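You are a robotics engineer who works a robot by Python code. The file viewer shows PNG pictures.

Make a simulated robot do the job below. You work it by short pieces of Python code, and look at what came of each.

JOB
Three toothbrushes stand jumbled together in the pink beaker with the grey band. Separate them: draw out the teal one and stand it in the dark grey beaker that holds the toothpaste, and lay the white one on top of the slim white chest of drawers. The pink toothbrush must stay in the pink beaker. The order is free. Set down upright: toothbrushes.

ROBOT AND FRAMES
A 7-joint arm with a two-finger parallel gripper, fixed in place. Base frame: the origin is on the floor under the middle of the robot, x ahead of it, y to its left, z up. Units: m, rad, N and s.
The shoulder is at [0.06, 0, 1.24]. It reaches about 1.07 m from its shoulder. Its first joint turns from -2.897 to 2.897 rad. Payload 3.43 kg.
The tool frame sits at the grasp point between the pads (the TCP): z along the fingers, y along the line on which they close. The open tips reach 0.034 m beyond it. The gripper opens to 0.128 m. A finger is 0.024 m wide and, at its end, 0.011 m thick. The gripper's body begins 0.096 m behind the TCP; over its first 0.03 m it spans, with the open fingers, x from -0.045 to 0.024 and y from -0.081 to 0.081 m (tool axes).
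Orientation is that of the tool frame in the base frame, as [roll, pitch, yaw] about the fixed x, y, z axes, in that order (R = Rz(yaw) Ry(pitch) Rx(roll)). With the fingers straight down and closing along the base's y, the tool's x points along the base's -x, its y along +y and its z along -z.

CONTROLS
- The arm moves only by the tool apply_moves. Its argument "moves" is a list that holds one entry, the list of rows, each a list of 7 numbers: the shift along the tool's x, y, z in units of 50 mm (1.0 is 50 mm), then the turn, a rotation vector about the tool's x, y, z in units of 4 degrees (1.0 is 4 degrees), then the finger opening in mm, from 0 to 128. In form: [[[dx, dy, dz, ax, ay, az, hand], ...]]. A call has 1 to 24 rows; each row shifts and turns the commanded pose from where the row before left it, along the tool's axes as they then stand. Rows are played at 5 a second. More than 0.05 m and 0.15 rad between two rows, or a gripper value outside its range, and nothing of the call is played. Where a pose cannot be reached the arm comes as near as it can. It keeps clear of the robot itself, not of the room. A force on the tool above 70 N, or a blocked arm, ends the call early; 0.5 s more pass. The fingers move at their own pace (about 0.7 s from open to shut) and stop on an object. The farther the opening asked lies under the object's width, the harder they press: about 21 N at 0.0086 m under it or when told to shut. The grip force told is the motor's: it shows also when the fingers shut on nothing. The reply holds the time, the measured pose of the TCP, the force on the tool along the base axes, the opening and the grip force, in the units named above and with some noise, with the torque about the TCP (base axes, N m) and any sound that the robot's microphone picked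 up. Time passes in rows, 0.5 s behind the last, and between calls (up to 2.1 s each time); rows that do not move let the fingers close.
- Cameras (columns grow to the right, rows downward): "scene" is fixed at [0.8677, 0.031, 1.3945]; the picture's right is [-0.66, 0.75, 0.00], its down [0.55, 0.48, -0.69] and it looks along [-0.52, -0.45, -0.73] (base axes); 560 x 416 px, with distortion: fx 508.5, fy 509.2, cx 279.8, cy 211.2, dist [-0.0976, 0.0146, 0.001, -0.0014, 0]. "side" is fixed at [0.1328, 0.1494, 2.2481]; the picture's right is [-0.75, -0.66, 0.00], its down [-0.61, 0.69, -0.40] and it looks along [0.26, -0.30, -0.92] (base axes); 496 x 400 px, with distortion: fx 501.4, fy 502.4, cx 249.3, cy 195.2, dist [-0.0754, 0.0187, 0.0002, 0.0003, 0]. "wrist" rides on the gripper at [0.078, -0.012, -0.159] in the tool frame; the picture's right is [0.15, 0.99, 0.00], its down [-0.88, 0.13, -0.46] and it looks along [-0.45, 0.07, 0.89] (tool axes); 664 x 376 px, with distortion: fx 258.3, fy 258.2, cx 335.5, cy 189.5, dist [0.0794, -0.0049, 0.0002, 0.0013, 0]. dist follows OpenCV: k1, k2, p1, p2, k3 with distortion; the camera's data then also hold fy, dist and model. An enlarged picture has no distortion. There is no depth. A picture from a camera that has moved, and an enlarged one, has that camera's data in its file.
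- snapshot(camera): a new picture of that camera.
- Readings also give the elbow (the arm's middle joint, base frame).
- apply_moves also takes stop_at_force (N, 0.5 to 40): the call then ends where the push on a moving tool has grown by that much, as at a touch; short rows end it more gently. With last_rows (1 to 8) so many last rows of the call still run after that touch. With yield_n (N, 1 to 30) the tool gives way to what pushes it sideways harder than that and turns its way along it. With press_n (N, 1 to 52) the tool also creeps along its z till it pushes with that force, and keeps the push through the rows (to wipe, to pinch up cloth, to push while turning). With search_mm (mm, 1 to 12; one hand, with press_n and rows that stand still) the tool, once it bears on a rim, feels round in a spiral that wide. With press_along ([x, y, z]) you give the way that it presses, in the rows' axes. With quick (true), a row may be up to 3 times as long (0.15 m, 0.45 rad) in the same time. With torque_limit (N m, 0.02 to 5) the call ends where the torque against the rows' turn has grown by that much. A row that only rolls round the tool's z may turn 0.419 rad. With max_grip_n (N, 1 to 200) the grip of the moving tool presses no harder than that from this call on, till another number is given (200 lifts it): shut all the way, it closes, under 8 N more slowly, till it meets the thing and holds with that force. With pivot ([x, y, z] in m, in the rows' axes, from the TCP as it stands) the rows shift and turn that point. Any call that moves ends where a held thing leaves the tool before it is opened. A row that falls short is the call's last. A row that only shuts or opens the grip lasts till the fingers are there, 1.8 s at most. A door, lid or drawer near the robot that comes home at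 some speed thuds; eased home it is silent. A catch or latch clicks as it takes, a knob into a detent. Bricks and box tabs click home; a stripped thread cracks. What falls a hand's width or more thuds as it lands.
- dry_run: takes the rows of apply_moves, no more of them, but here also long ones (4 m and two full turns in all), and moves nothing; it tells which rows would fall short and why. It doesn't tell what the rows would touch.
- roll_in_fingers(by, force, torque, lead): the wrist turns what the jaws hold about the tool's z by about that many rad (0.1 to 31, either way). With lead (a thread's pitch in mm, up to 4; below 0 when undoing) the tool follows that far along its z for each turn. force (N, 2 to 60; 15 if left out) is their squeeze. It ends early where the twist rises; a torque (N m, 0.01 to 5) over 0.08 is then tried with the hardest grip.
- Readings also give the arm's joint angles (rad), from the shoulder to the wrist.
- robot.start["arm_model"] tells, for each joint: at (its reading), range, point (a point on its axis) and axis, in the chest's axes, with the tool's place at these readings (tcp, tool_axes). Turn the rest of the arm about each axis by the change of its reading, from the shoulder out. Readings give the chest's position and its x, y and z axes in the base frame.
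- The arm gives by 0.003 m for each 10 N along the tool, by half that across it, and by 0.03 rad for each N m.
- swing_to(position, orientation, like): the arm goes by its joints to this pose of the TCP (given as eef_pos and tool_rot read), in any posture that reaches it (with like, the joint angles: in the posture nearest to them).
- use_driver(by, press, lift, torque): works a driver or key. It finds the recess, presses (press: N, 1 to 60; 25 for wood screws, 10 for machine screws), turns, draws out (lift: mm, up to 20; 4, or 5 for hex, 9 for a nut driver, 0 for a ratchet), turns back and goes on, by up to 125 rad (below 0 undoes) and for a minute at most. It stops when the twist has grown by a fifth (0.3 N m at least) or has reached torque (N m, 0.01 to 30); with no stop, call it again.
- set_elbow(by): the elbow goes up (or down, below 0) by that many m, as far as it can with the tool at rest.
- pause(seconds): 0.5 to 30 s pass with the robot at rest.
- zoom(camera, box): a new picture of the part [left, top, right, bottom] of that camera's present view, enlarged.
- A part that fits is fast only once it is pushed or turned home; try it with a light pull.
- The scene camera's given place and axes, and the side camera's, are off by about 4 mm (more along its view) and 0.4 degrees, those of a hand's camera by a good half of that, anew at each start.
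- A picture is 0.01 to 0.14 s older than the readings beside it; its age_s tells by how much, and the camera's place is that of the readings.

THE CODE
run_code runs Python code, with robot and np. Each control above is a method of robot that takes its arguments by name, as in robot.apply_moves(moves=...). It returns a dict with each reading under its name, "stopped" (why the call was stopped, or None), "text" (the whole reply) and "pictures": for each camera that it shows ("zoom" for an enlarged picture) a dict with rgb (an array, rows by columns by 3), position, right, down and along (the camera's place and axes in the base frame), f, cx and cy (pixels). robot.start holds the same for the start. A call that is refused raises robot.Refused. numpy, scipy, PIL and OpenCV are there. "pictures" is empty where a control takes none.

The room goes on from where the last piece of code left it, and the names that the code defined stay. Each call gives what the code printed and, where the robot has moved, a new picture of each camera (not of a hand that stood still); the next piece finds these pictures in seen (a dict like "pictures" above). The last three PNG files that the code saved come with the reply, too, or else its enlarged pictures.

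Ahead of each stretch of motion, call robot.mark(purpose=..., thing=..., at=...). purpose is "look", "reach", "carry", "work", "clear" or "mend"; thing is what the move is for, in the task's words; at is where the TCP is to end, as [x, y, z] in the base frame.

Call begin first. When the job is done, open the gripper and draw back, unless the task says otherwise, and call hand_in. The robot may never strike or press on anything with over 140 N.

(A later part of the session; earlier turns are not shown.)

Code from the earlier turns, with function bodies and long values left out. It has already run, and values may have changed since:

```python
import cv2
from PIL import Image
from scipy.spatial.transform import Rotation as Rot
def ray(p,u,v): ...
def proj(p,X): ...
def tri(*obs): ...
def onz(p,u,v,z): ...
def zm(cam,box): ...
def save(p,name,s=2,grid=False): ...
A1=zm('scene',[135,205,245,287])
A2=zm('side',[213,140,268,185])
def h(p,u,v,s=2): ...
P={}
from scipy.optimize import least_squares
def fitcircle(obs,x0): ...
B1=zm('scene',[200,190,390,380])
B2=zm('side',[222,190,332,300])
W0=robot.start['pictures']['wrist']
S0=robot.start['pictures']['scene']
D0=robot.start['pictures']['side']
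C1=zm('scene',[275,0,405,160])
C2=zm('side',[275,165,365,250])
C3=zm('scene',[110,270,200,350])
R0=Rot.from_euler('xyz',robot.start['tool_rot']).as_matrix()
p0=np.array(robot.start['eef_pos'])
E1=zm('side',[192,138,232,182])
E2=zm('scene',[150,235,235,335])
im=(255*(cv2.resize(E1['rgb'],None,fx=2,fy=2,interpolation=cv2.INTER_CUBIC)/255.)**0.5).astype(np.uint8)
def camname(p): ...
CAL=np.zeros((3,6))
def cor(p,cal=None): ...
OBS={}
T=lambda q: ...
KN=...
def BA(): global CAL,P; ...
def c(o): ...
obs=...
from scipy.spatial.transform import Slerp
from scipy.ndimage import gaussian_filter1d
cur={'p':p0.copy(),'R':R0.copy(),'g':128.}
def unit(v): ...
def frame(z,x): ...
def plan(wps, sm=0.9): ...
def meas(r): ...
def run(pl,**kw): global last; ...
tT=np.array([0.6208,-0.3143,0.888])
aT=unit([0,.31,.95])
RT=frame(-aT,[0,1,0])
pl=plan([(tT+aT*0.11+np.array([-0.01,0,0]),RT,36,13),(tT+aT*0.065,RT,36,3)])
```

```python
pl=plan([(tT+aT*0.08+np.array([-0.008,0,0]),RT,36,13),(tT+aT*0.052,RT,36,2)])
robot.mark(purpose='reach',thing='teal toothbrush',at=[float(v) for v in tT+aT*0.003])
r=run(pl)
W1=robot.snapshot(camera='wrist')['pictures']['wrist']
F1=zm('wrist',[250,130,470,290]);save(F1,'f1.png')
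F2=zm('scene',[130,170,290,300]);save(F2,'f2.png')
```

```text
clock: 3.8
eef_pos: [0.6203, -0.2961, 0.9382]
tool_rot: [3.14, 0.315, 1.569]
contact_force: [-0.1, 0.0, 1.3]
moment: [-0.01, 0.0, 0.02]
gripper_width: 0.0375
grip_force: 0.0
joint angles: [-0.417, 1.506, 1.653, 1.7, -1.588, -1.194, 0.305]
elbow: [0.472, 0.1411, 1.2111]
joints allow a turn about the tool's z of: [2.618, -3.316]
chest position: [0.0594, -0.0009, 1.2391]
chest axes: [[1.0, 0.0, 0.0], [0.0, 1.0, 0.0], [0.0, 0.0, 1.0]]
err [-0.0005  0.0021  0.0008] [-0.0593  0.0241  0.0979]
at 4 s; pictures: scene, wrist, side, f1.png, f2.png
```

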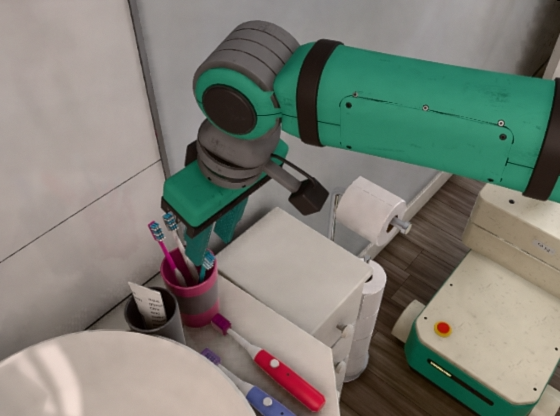

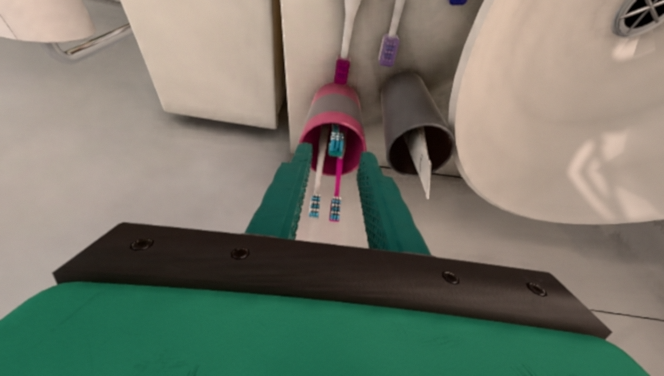

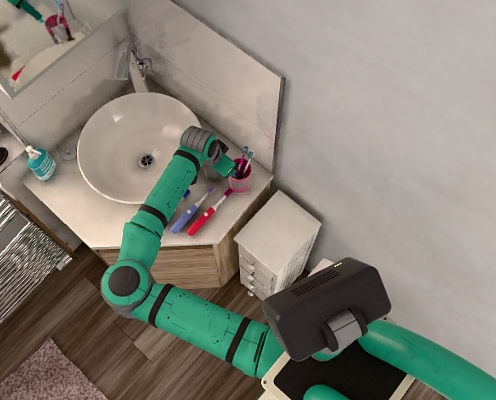

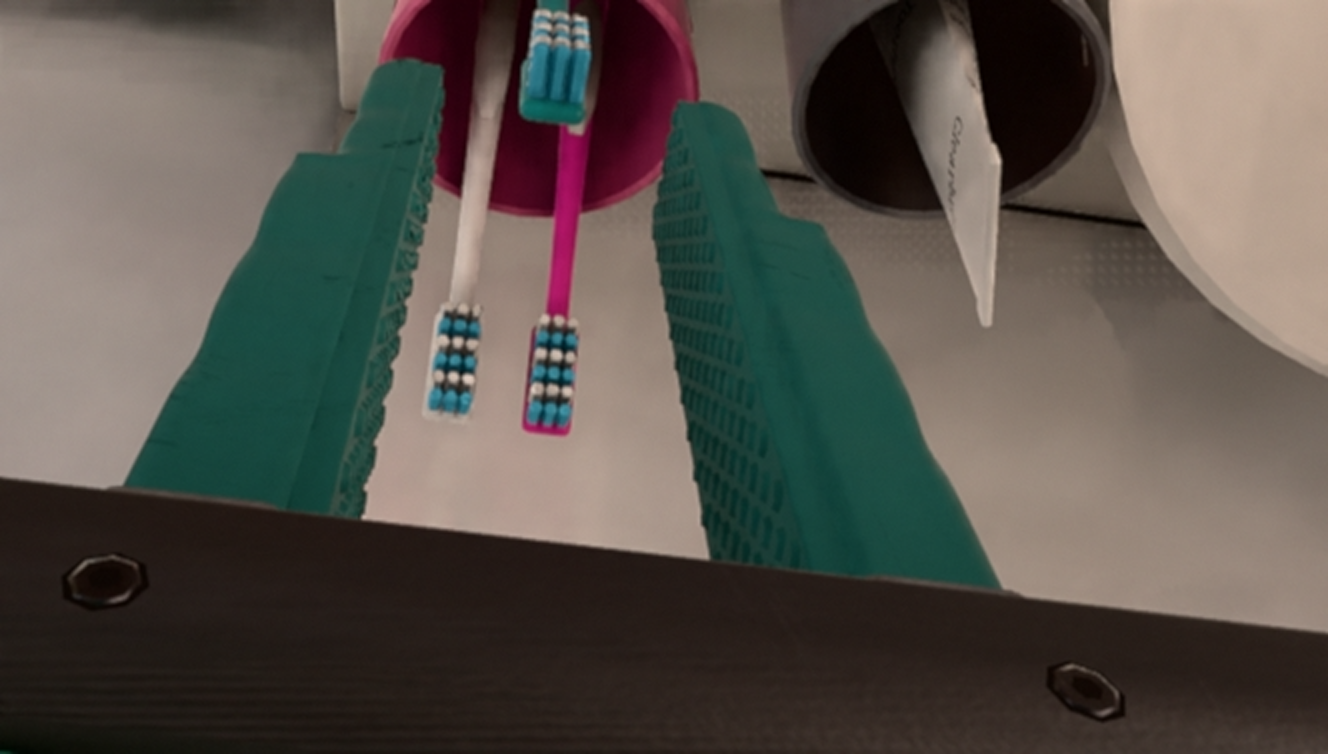

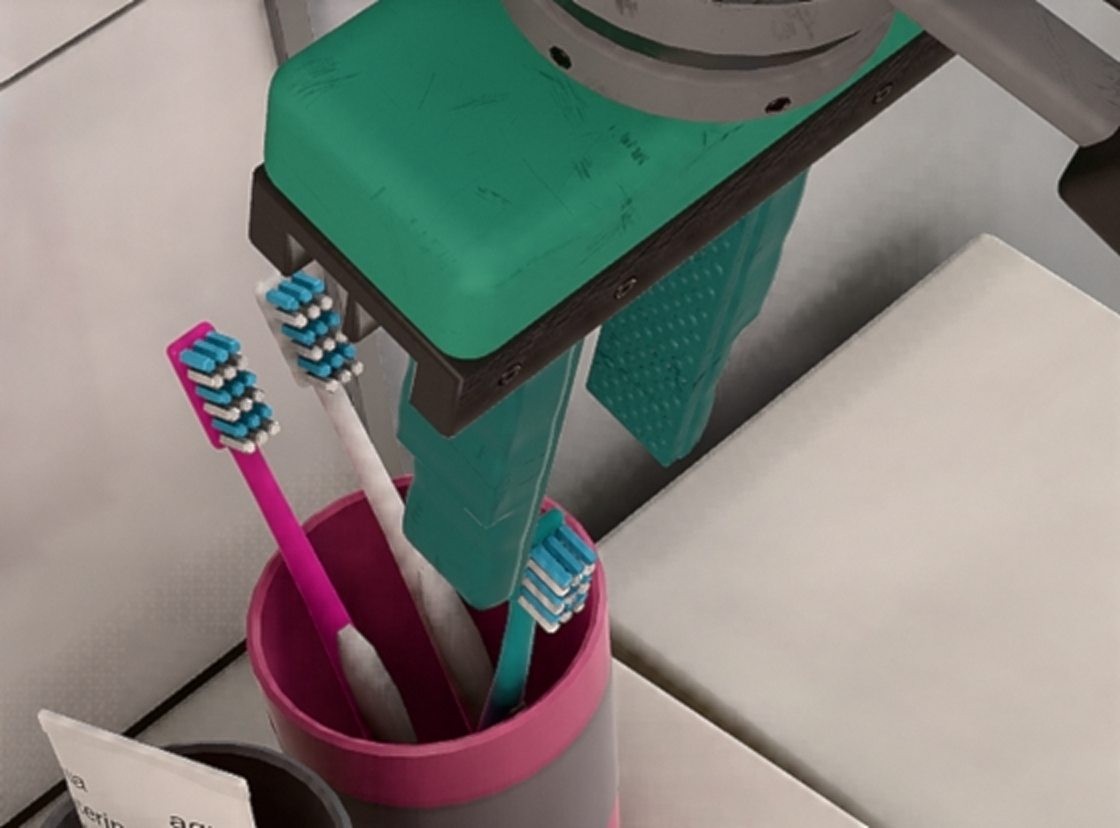

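```python
p1,R1=meas(last)
G1=zm('wrist',[280,100,400,180]);
def saveg(p,name,s=2,g=0.6):
    im=(255*(cv2.resize(p['rgb'],None,fx=s,fy=s,interpolation=cv2.INTER_CUBIC)/255.)**g).astype(np.uint8);Image.fromarray(im).save(name)
saveg(G1,'g1.png')
G2=zm('wrist',[350,110,490,200]);saveg(G2,'g2.png',g=.5)
G3=zm('side',[205,135,275,200]);save(G3,'g3.png')
for n in P:
    if n[:2] in('pi','wh','te','pa'): print(n,proj(cor(F1),P[n])*2+.5,proj(F1,P[n])*2+.5)
for q in [(.012,-.01875,.034),(.012,.01875,.034),(-.012,.01875,.034),(-.012,-.01875,.034),(.012,.0297,.034),(-.012,.0297,.034)]:
    X=p1+R1@np.array(q);print(q,proj(cor(F1),X)*2+.5,proj(F1,X)*2+.5,proj(cor(F2),X)*2+.5)
print(F1['position'],G1['position'],W1['position'],p1+R1@np.array([.078,-.012,-.159]),F1['f'])
print(robot.snapshot(camera='wrist')['text'])
```

```text
pink_c1 [[572.16   430.5421]] [[570.0393 450.6827]]
pink_c2 [[532.495  427.7728]] [[530.5954 447.9601]]
pink_grip [[581.5689 134.1245]] [[579.6366 154.7258]]
white_c1 [[473.1374 418.3005]] [[471.5776 438.517 ]]
white_c2 [[433.235  414.9188]] [[431.9    435.1774]]
white_grip [[492.6575 119.7389]] [[491.2659 140.5048]]
white_br1 [[484.6048 312.3345]] [[483.0542 333.2365]]
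white_br3 [[454.9966 308.382 ]] [[453.6249 329.3154]]
pink_br1 [[580.8515 323.9   ]] [[578.721  344.7267]]
pink_br3 [[551.2486 320.6464]] [[549.2967 341.485 ]]
teal_c1 [[584.7944 121.153 ]] [[582.2748 148.7825]]
teal_c2 [[531.7606 112.458 ]] [[529.6997 140.1151]]
teal_br1 [[590.6455  57.9023]] [[588.0635  86.5847]]
teal_br3 [[551.1746  51.3668]] [[548.9436  80.1364]]
teal_br63 [[550.0443  17.4534]] [[547.9785  44.5355]]
paste1 [[990.0332 324.8532]] [[984.7171 348.5716]]
paste2 [[1003.254   166.7922]] [[997.0526 194.5249]]
(0.012, -0.01875, 0.034) [[455.9305  64.4226]] [[454.4442  95.4272]] [[668.5627 472.5147]]
(0.012, 0.01875, 0.034) [[682.1203  96.4638]] [[678.4701 126.949 ]] [[529.4714 584.3884]]
(-0.012, 0.01875, 0.034) [[655.3644 227.2281]] [[652.08   255.1937]] [[445.3848 499.3196]]
(-0.012, -0.01875, 0.034) [[440.5622 198.4528]] [[439.1494 226.8415]] [[585.9207 390.8939]]
(0.012, 0.0297, 0.034) [[747.0805 105.6658]] [[742.8179 136.0031]] [[487.1947 618.3924]]
(-0.012, 0.0297, 0.034) [[717.1068 235.4992]] [[713.2918 263.3442]] [[402.6827 532.2649]]
[ 0.6076 -0.1719  1.0656] [ 0.6076 -0.1719  1.0656] [ 0.6076 -0.1719  1.0656] [ 0.6083 -0.1727  1.0652] 614.0
taken
at 4 s; pictures: g1.png, g2.png, g3.png
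```

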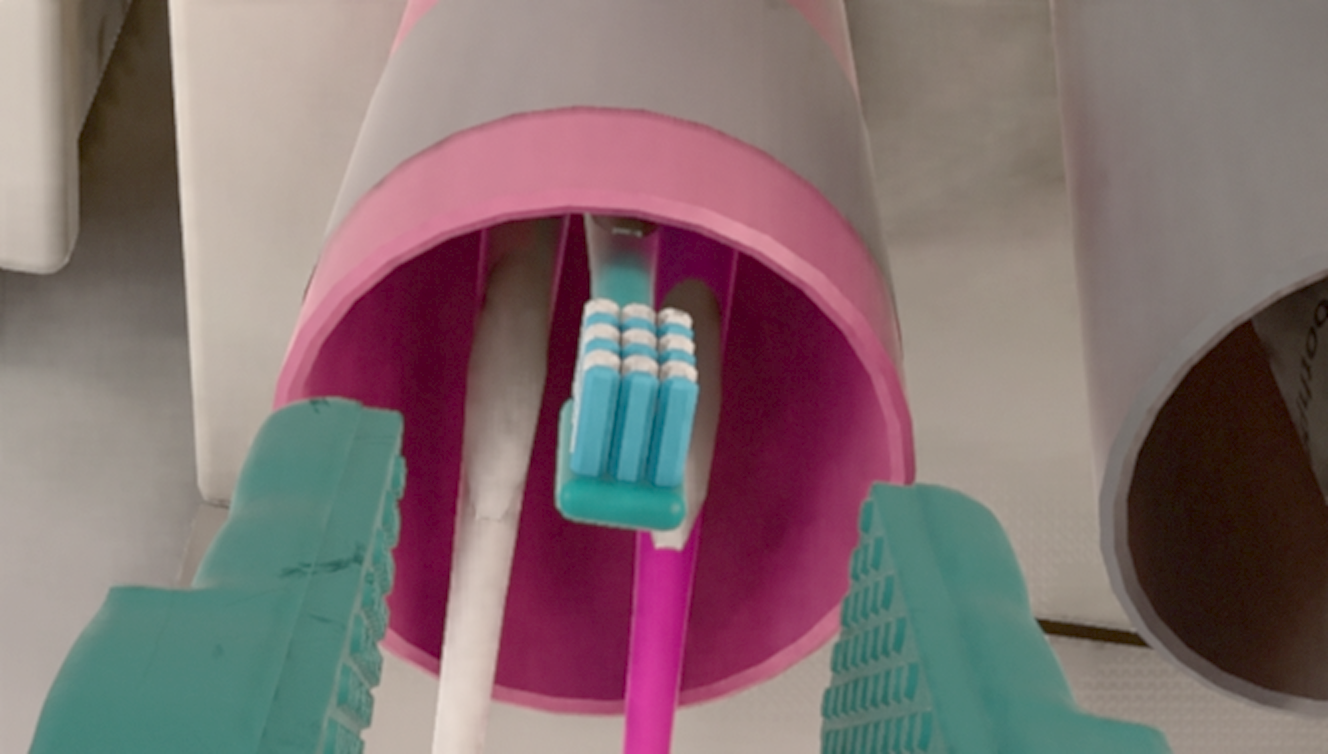

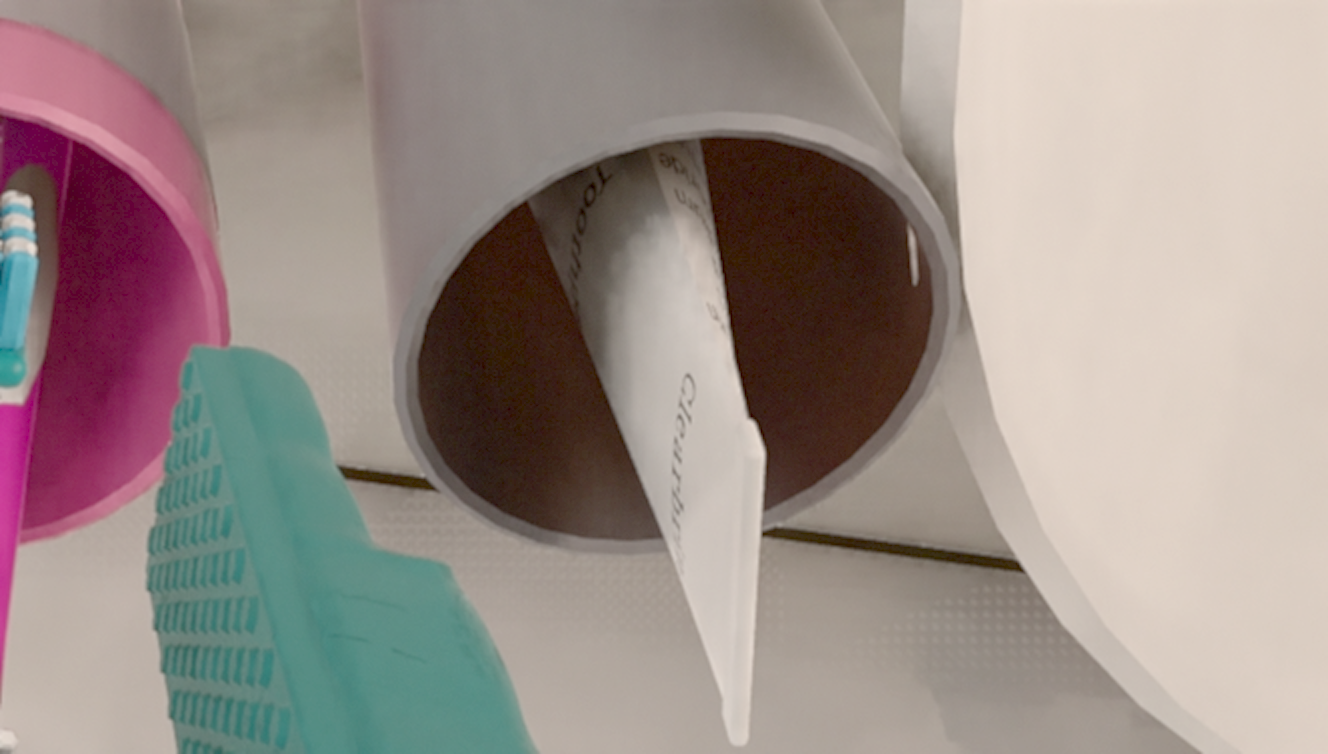

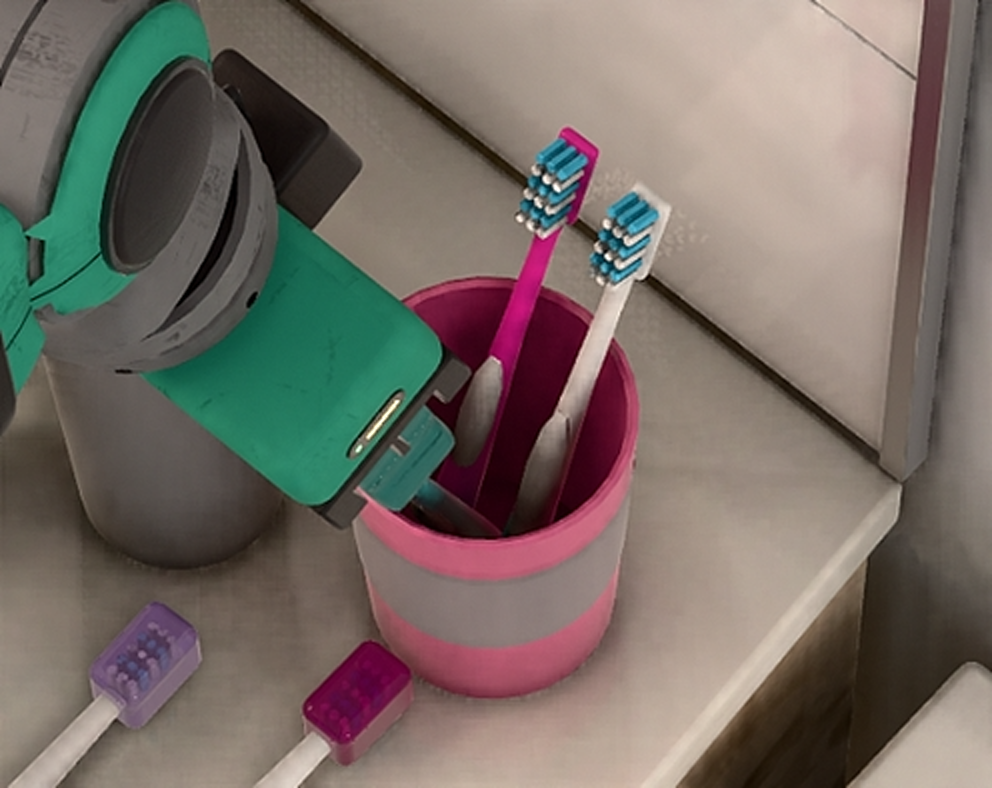

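```python
for n,o in [('pink_c1',h(F1,567,431)),('pink_c2',h(F1,527,428)),('white_c1',h(F1,469,419)),('white_c2',h(F1,427,415)),('pink_grip',h(G1,669,546)),('white_grip',h(G1,490,518)),
 ('teal_c1',h(G1,674,512)),('teal_c2',h(G1,572,498)),('teal_br1',h(G1,679,387)),('teal_br3',h(G1,602,376)),('teal_br63',h(G1,601,307)),('paste1',h(G2,737,738)),('paste2',h(G2,753,447)),
 ('white_br1',h(F1,477,311)),('pink_br1',h(F1,573,322)),('pink_br3',h(F1,544,319))]:
    OBS[n].append((o,.0006))
T1=lambda q:p1+R1@np.array(q)
KN+= [(T1((.012,-.01875,.034)),h(G1,402,415),.001),(T1((.012,.01875,.034)),h(G1,868,484),.001),(T1((.012,-.01875,.034)),h(F2,667,466),.001),(T1((-.012,-.01875,.034)),h(F2,586,387),.001)]
BA()
for n in P: print(n,P[n])
obs=[c(h(C3,*q)) for q in [(272,430),(300,330),(560,190),(680,212),(760,290),(775,360),(740,470),(640,575),(480,613),(370,585),(300,520)]]+[c(h(E1,*q)) for q in [(313,320),(330,255),(400,185),(560,175),(630,225),(664,320),(640,395),(580,447),(490,470),(400,450),(340,395)]]+[c(h(G2,*q)) for q in [(417,380),(450,275),(530,200),(700,138),(830,153),(915,225),(932,310),(880,420),(780,503),(600,538),(490,503),(435,445)]]
GB,e=fitcircle(obs,[.7,-.33,.84,.03]);print('grey inner',GB,e)
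obs=[c(h(A1,*q)) for q in [(263,640),(290,550),(400,445),(580,395),(700,418),(835,610),(800,730),(700,805),(300,760)]]+[c(h(A2,*q)) for q in [(470,311),(360,338),(275,425),(692,510),(670,420),(590,345),(660,612),(570,683),(470,700),(370,680)]]+[c(h(G1,*q)) for q in [(590,714),(760,680),(914,460),(590,203),(400,255),(800,265),(400,655)]]
PB,e=fitcircle(obs,[.55,-.4,.9,.04]);print('pink',PB,e)
print('counter back corner',tri(c(h(G3,899,484)),c(h(G1,200,497))))
print('chest far back',tri(c(h(G3,975,663)),c(h(G1,68,268)),c(h(W0,526,391))))
print('splash',[onz(*c(h(G2,*q)),z) for q in [(345,467),(1020,560)] for z in (.70,.71)],[onz(*c(h(A2,*q)),z) for q in [(300,3),(985,540)] for z in (.70,.71)])
```

```text
[[-0.0017 -0.0002  0.0037  0.0051 -0.0012 -0.0026]
 [-0.0004 -0.0008  0.0015 -0.0011  0.0013 -0.0029]
 [ 0.001   0.0037  0.0037 -0.0024 -0.0001  0.0006]] 9.82831471731633
pink_c1 [ 0.6378 -0.4117  0.8816]
pink_c2 [ 0.6281 -0.4118  0.882 ]
pink_grip [ 0.6327 -0.3769  0.8104]
white_c1 [ 0.6137 -0.412   0.8813]
white_c2 [ 0.6038 -0.4122  0.8814]
white_grip [ 0.609  -0.376   0.8108]
white_br1 [ 0.6128 -0.3927  0.8637]
white_br3 [ 0.6058 -0.3926  0.8638]
pink_br1 [ 0.6361 -0.3923  0.8638]
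pink_br3 [ 0.629  -0.3925  0.8638]
teal_c1 [ 0.6255 -0.3139  0.8862]
teal_c2 [ 0.6159 -0.3142  0.8857]
teal_br1 [ 0.6245 -0.3033  0.8816]
teal_br3 [ 0.6174 -0.3032  0.8817]
teal_br63 [ 0.6172 -0.3102  0.8601]
paste1 [ 0.7162 -0.3495  0.8894]
paste2 [ 0.7012 -0.3079  0.89  ]
ch_bn [ 0.3322 -0.4497  0.6573]
ch_fn [ 0.3319 -0.2168  0.6533]
ch_ff [ 0.5181 -0.2147  0.6553]
counter [ 0.5354 -0.1614  0.7062]
grey inner [ 0.7089 -0.329   0.8442  0.0308] 0.0013359177988687167
pink [ 0.6211 -0.3608  0.8194  0.0397] 0.002977536860578507
counter back corner (array([ 0.5565, -0.4592,  0.7103]), [0.0002, 0.0002])
chest far back (array([ 0.5205, -0.4506,  0.6556]), [0.0024, 0.0014, 0.002])
splash [array([ 0.7168, -0.469 ,  0.7   ]), array([ 0.7138, -0.461 ,  0.71  ]), array([ 0.8698, -0.4693,  0.7   ]), array([ 0.8627, -0.4613,  0.71  ])] [array([ 0.7629, -0.4644,  0.7   ]), array([ 0.7588, -0.4605,  0.71  ]), array([ 0.5816, -0.4643,  0.7   ]), array([ 0.5787, -0.4603,  0.71  ])]
at 4 s; pictures: none, as the robot has not moved
```

```python
tT=np.array([0.6208,-0.314,0.887]);gT=tT+aT*0.005+RT[:,0]*0.002
robot.mark(purpose='reach',thing='teal toothbrush',at=[float(v) for v in gT])
pl=plan([(gT,RT,24,4),(gT,RT,0,3)],sm=0.6)
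r=run(pl)
H1=zm('wrist',[260,110,420,230]);saveg(H1,'h1.png',g=.7)
H2=zm('scene',[130,200,270,320]);save(H2,'h2.png')
```

```text
clock: 6.3
eef_pos: [0.6191, -0.3095, 0.8911]
tool_rot: [3.142, 0.315, 1.569]
contact_force: [0.2, 0.8, -0.2]
mean force: [0.03, 0.27, 0.19]
moment: [-0.04, -0.03, 0.0]
gripper_width: 0.0111
grip_force: 20.7
joint angles: [-0.382, 1.449, 1.703, 1.655, -1.534, -1.148, 0.311]
elbow: [0.4745, 0.1225, 1.1799]
joints allow a turn about the tool's z of: [2.618, -3.316]
chest position: [0.0595, -0.0008, 1.2391]
chest axes: [[1.0, 0.0, 0.0], [0.0, 1.0, 0.0], [0.0, 0.0, 1.0]]
err [-0.0017  0.001  -0.    ] [0.0552 0.0242 0.0978]
at 6 s; pictures: scene, wrist, side, h1.png, h2.png
```

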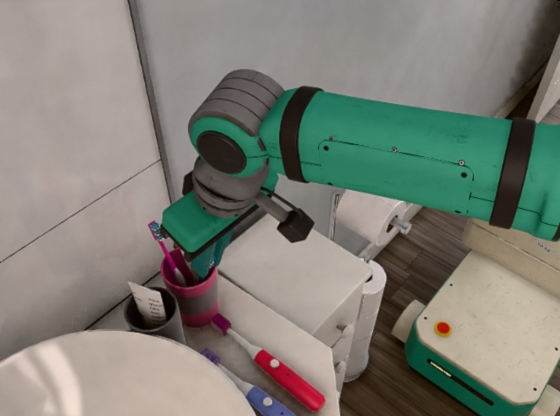

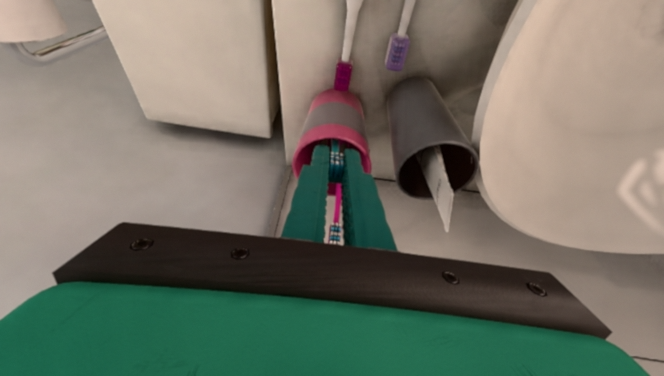

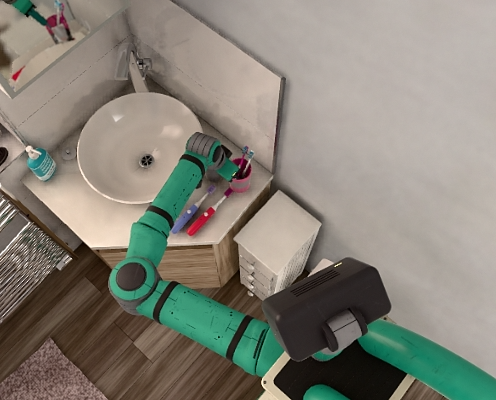

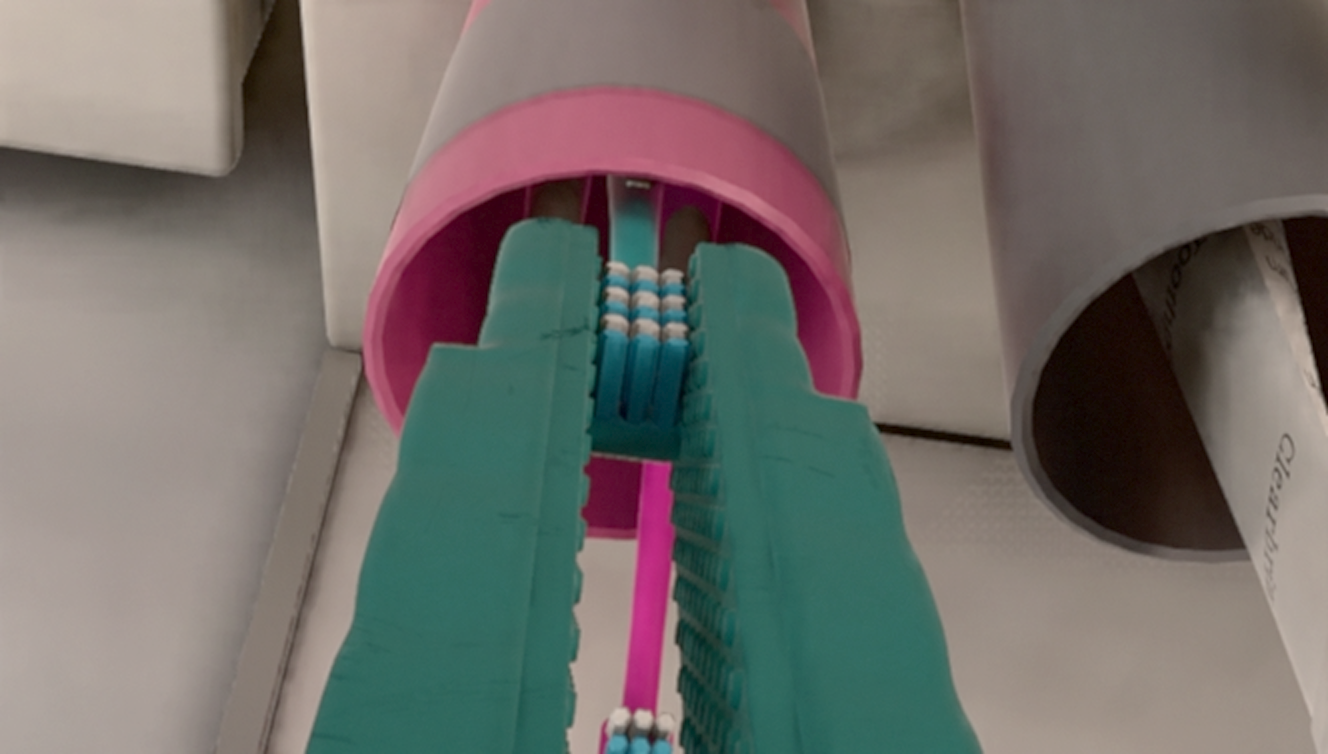

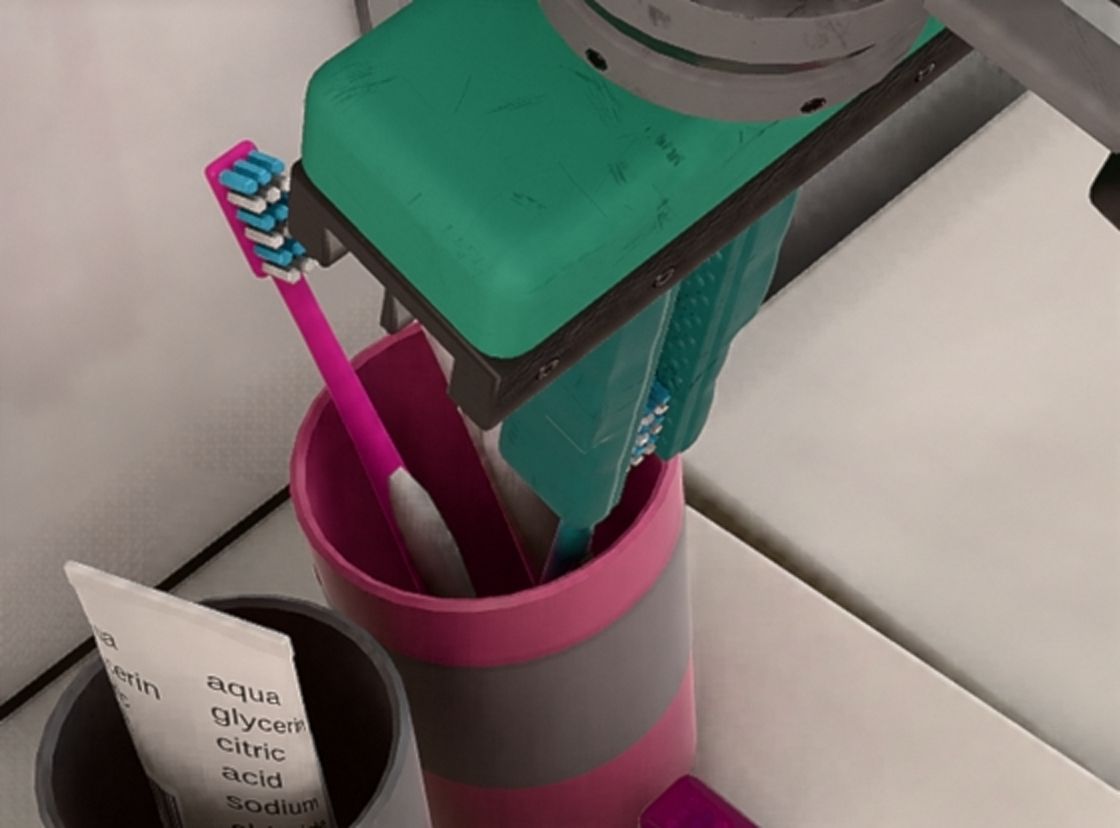

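```python
up=gT+aT*0.155
robot.mark(purpose='carry',thing='teal toothbrush',at=[float(v) for v in up])
r=run(plan([(gT+aT*0.06,RT,0,7),(up,RT,0,5)]))
p2,R2=meas(r)
I1=zm('wrist',[270,50,430,170]);saveg(I1,'i1.png',g=.7)
I2=zm('scene',[115,170,285,330]);save(I2,'i2.png')
I3=zm('side',[190,125,280,200]);save(I3,'i3.png')
```

```text
clock: 9.5
eef_pos: [0.6197, -0.2601, 1.0397]
tool_rot: [-3.139, 0.316, 1.57]
contact_force: [0.4, -0.2, -0.4]
moment: [-0.01, -0.02, -0.01]
gripper_width: 0.0111
grip_force: 20.8
joint angles: [-0.494, 1.621, 1.529, 1.745, -1.73, -1.306, 0.332]
elbow: [0.4606, 0.172, 1.2631]
joints allow a turn about the tool's z of: [2.618, -3.491]
chest position: [0.0594, -0.0008, 1.2391]
chest axes: [[1.0, 0.0, 0.0], [0.0, 1.0, 0.0], [0.0, 0.0, 1.0]]
err [-0.0011  0.0024  0.0012] [ 0.1627 -0.0331  0.0434]
at 10 s; pictures: scene, wrist, side, i1.png, i2.png, i3.png
```

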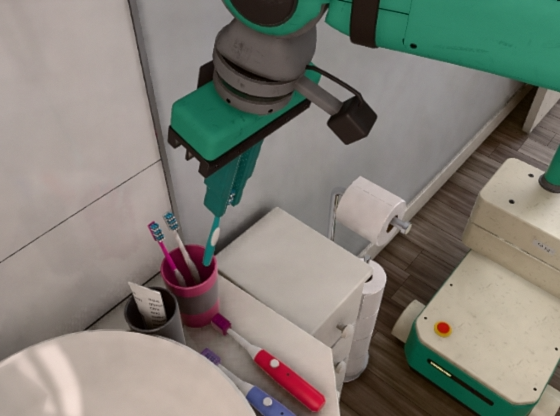

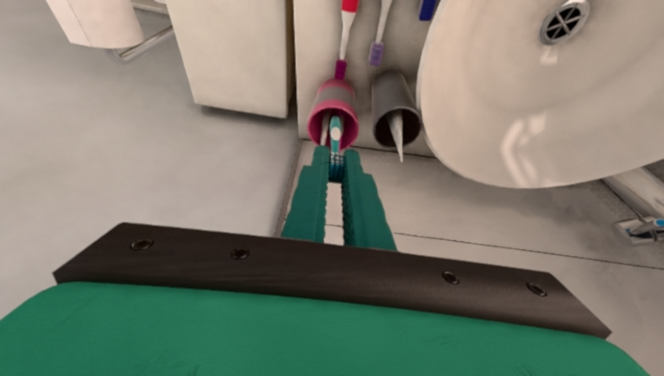

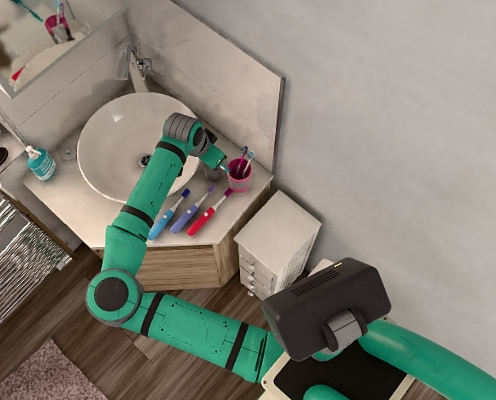

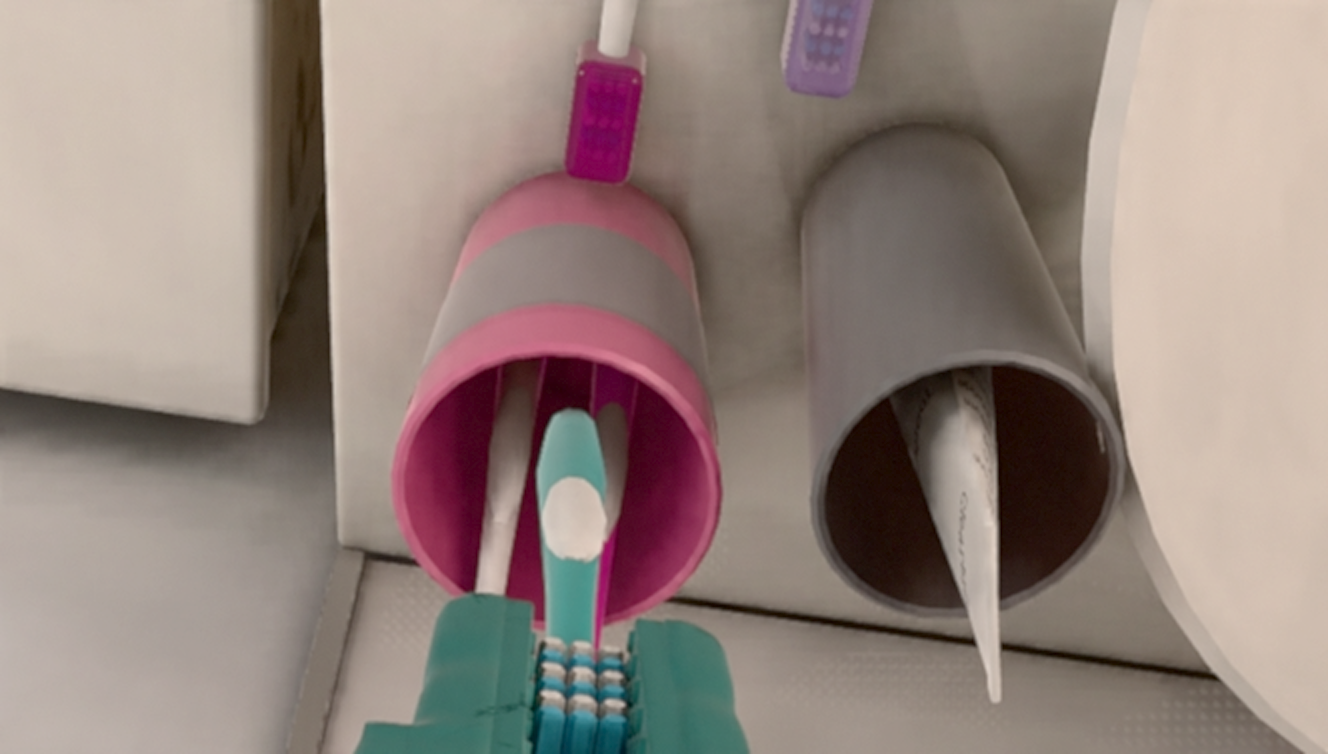

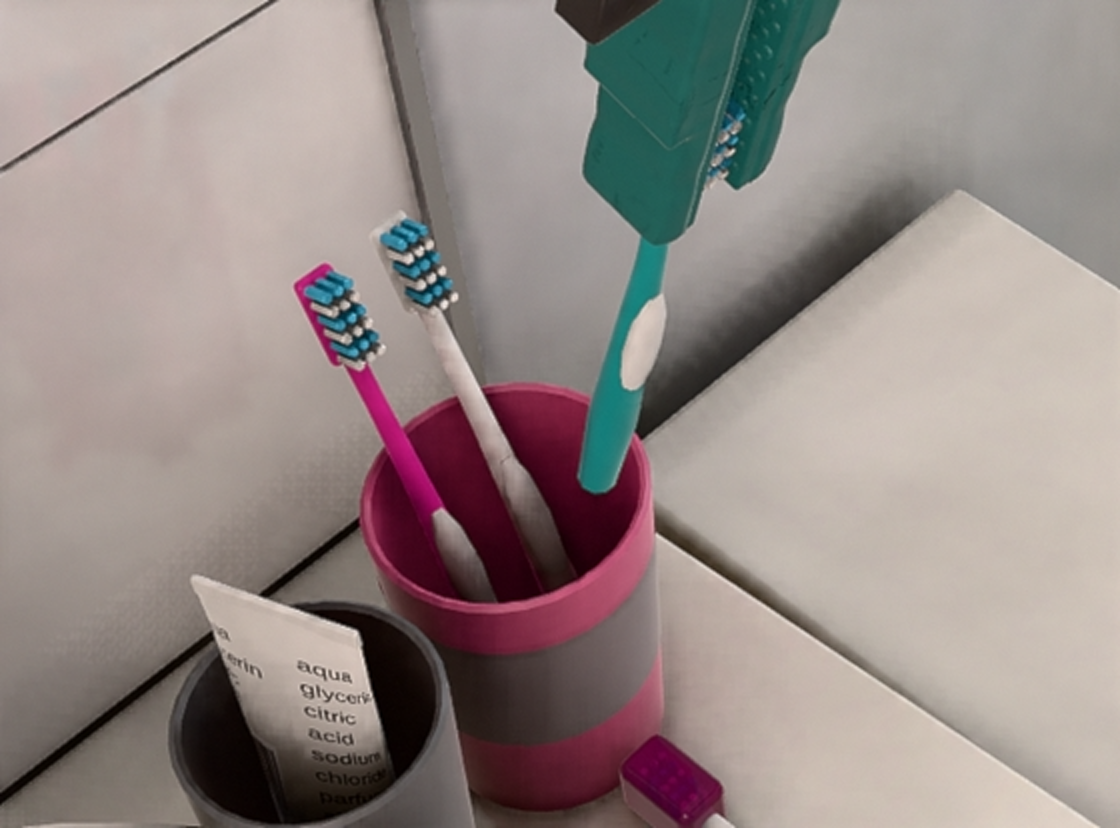

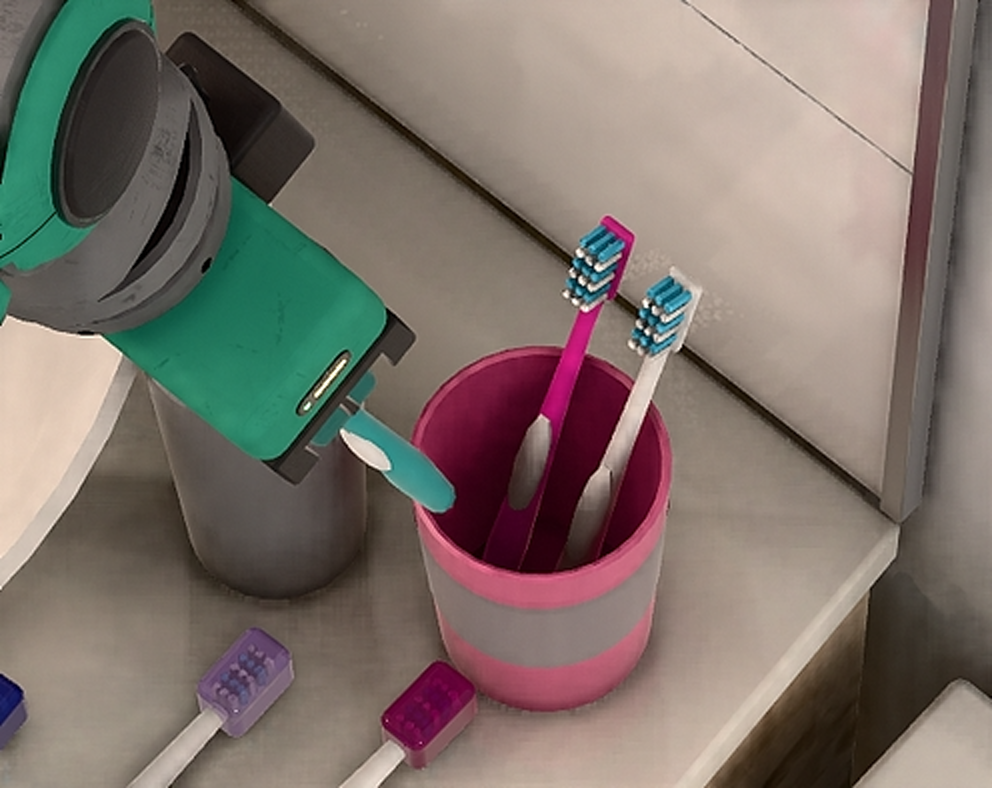

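```python
def tl(X): return R2.T@(X-p2)
for n,o in [('tail',[h(I2,597,482),h(I3,443,499)]),('tail3',[h(I2,597,482),h(I3,443,499),h(I1,570,425)]),('grip low',[h(I2,634,389),h(I3,386,470)]),('grip top',[h(I2,659,296),h(I1,571,560)])]:
    X,e=tri(*[c(q) for q in o]);print(n,X,e,tl(X))
for n,o in [('white_c1',[h(I2,376,234),h(I3,674,270)]),('white_c2',[h(I2,402,214),h(I3,699,288)]),('pink_c1',[h(I2,298,286),h(I3,607,219)]),('pink_c2',[h(I2,327,266),h(I3,631,236)])]:
    print(n,tri(*[c(q) for q in o]),P[n])
# tube silhouette rays: distance from beaker axis and height
for o in [h(I1,892,400),h(I1,992,368),h(G2,528,203),h(G2,700,140),h(E1,433,462),h(E1,584,443),h(C3,467,610),h(C3,692,522)]:
    oo,d=ray(*c(o));t=((GB[:2]-oo[:2])@d[:2])/(d[:2]@d[:2]);X=oo+t*d;print(X[:2]-GB[:2],np.linalg.norm(X[:2]-GB[:2]),X[2])
J=zm('scene',[185,195,245,275]);save(J,'j.png');print(J['f'],I1['f'],I3['f'])
```

```text
tail [ 0.6205 -0.3184  0.86  ] [0.0002, 0.0002] [0.0004 0.0013 0.189 ]
tail3 [ 0.6202 -0.3186  0.86  ] [0.0004, 0.0003, 0.0006] [0.0003 0.001  0.1889]
grip low [ 0.6201 -0.297   0.9134] [0.0004, 0.0004] [0.0041 0.0008 0.1315]
grip top [ 0.62   -0.2843  0.9572] [0.0008, 0.0008] [0.0026 0.0006 0.0859]
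white_c1 (array([ 0.6123, -0.4112,  0.8815]), [0.0002, 0.0002]) [ 0.6137 -0.412   0.8813]
white_c2 (array([ 0.6028, -0.4116,  0.8816]), [0.0001, 0.0001]) [ 0.6038 -0.4122  0.8814]
pink_c1 (array([ 0.6383, -0.4111,  0.882 ]), [0.0002, 0.0002]) [ 0.6378 -0.4117  0.8816]
pink_c2 (array([ 0.6289, -0.411 ,  0.8824]), [0.0001, 0.0001]) [ 0.6281 -0.4118  0.882 ]
[-0.0116 -0.0052] 0.012755384828141909 0.7997093106608237
[0.0098 0.0058] 0.011391350897168407 0.7980431530892037
[-0.0104 -0.0059] 0.01197053523248684 0.8047525050169722
[0.0094 0.007 ] 0.011706171472005292 0.8040168379062503
[0.0085 0.0106] 0.013628230186664859 0.7921164894884865
[-0.0091 -0.0105] 0.013925649957385933 0.7913790129580707
[ 0.0141 -0.0056] 0.015171261280814464 0.8035985651798002
[-0.0135  0.0066] 0.014974129581347398 0.8043829055921244
2622.3 829.8 2634.6
at 10 s; pictures: j.png
```

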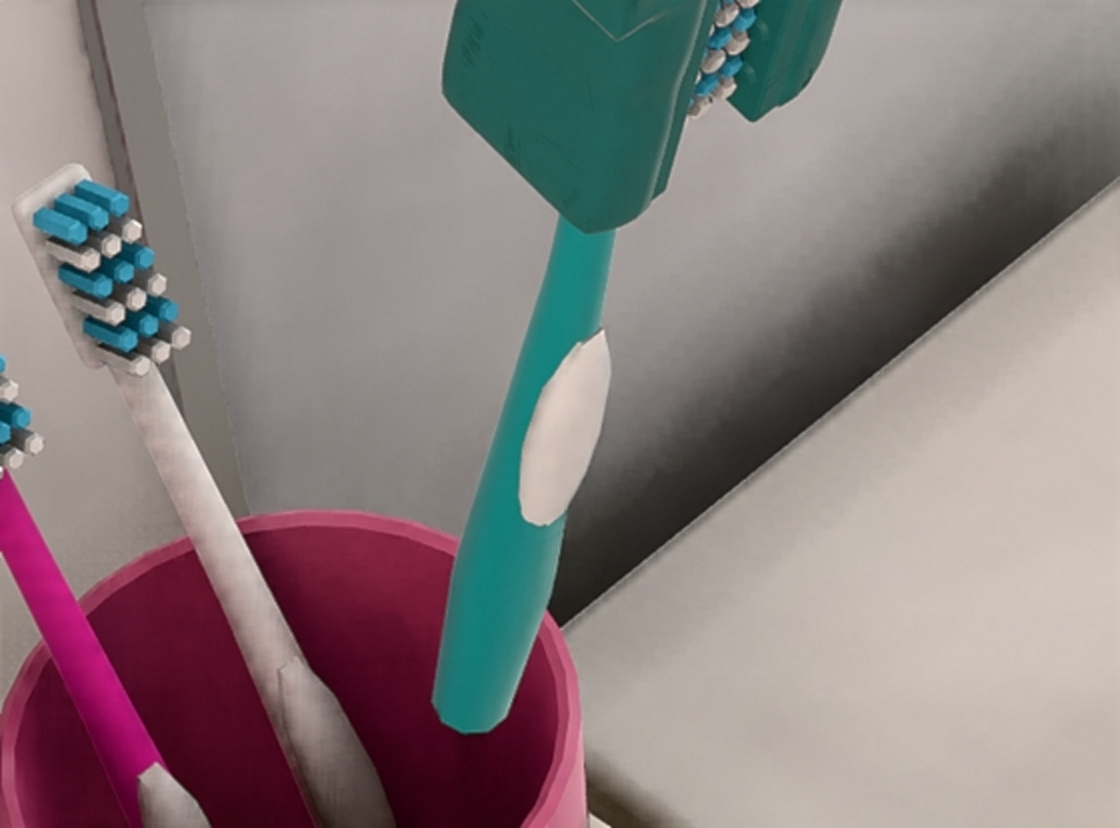

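```python
tailT=np.array([0.0004,0.001,0.189])
u=unit([-0.941,-0.339,0]);GC=np.array([0.7088,-0.3289,0])
RG=frame(np.array([0,0,-1.])-u*0.0185,u)
def tipway(tip,X1,R1_,g,n):
    X0=cur['p']+cur['R']@tip;sl=Slerp([0,1],Rot.from_matrix([cur['R'],R1_]));w=[]
    for k in range(1,n+1):
        R=sl(k/n).as_matrix();w.append((X0+(X1-X0)*k/n-R@tip,R,g,1))
    return w
Xa=GC+u*0.019+np.array([0,0,0.856])
pl=plan(tipway(tailT,Xa,RG,0,14))
print(pl[1][0],np.abs(np.linalg.norm(np.array(pl[0])[:,3:6],axis=1)).max()*np.radians(4))
d=robot.dry_run(moves=[pl[0]])['text'];print(d)
if 'every row' in d:
    robot.mark(purpose='carry',thing='teal toothbrush',at=[float(v) for v in GC+u*0.02+np.array([0,0,0.713])-RG@tailT])
    r=run(pl);p3,R3=meas(r)
    K1=zm('wrist',[275,70,405,170]);saveg(K1,'k1.png',g=.6)
    K2=zm('scene',[105,230,215,345]);saveg(K2,'k2.png',g=.7)
    K3=zm('side',[185,125,255,185]);saveg(K3,'k3.png',g=.7)
```

```text
[ 0.6884 -0.3373  1.045 ] 0.13799963336236432
every row is in reach
clock: 13.0
eef_pos: [0.6869, -0.336, 1.0462]
tool_rot: [3.139, 0.019, -2.795]
contact_force: [1.1, -0.3, -0.7]
moment: [-0.03, -0.01, -0.02]
gripper_width: 0.0111
grip_force: 21.0
joint angles: [-0.086, 1.773, 1.733, 1.262, -1.794, -1.482, -1.497]
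elbow: [0.491, 0.001, 1.3231]
joints allow a turn about the tool's z of: [4.363, -1.571]
chest position: [0.0595, -0.0009, 1.2391]
chest axes: [[1.0, 0.0, 0.0], [0.0, 1.0, 0.0001], [0.0, -0.0001, 1.0]]
err [-0.0015  0.0013  0.0012] [-0.1494 -0.0287 -0.0465]
at 13 s; pictures: scene, wrist, side, k1.png, k2.png, k3.png
```

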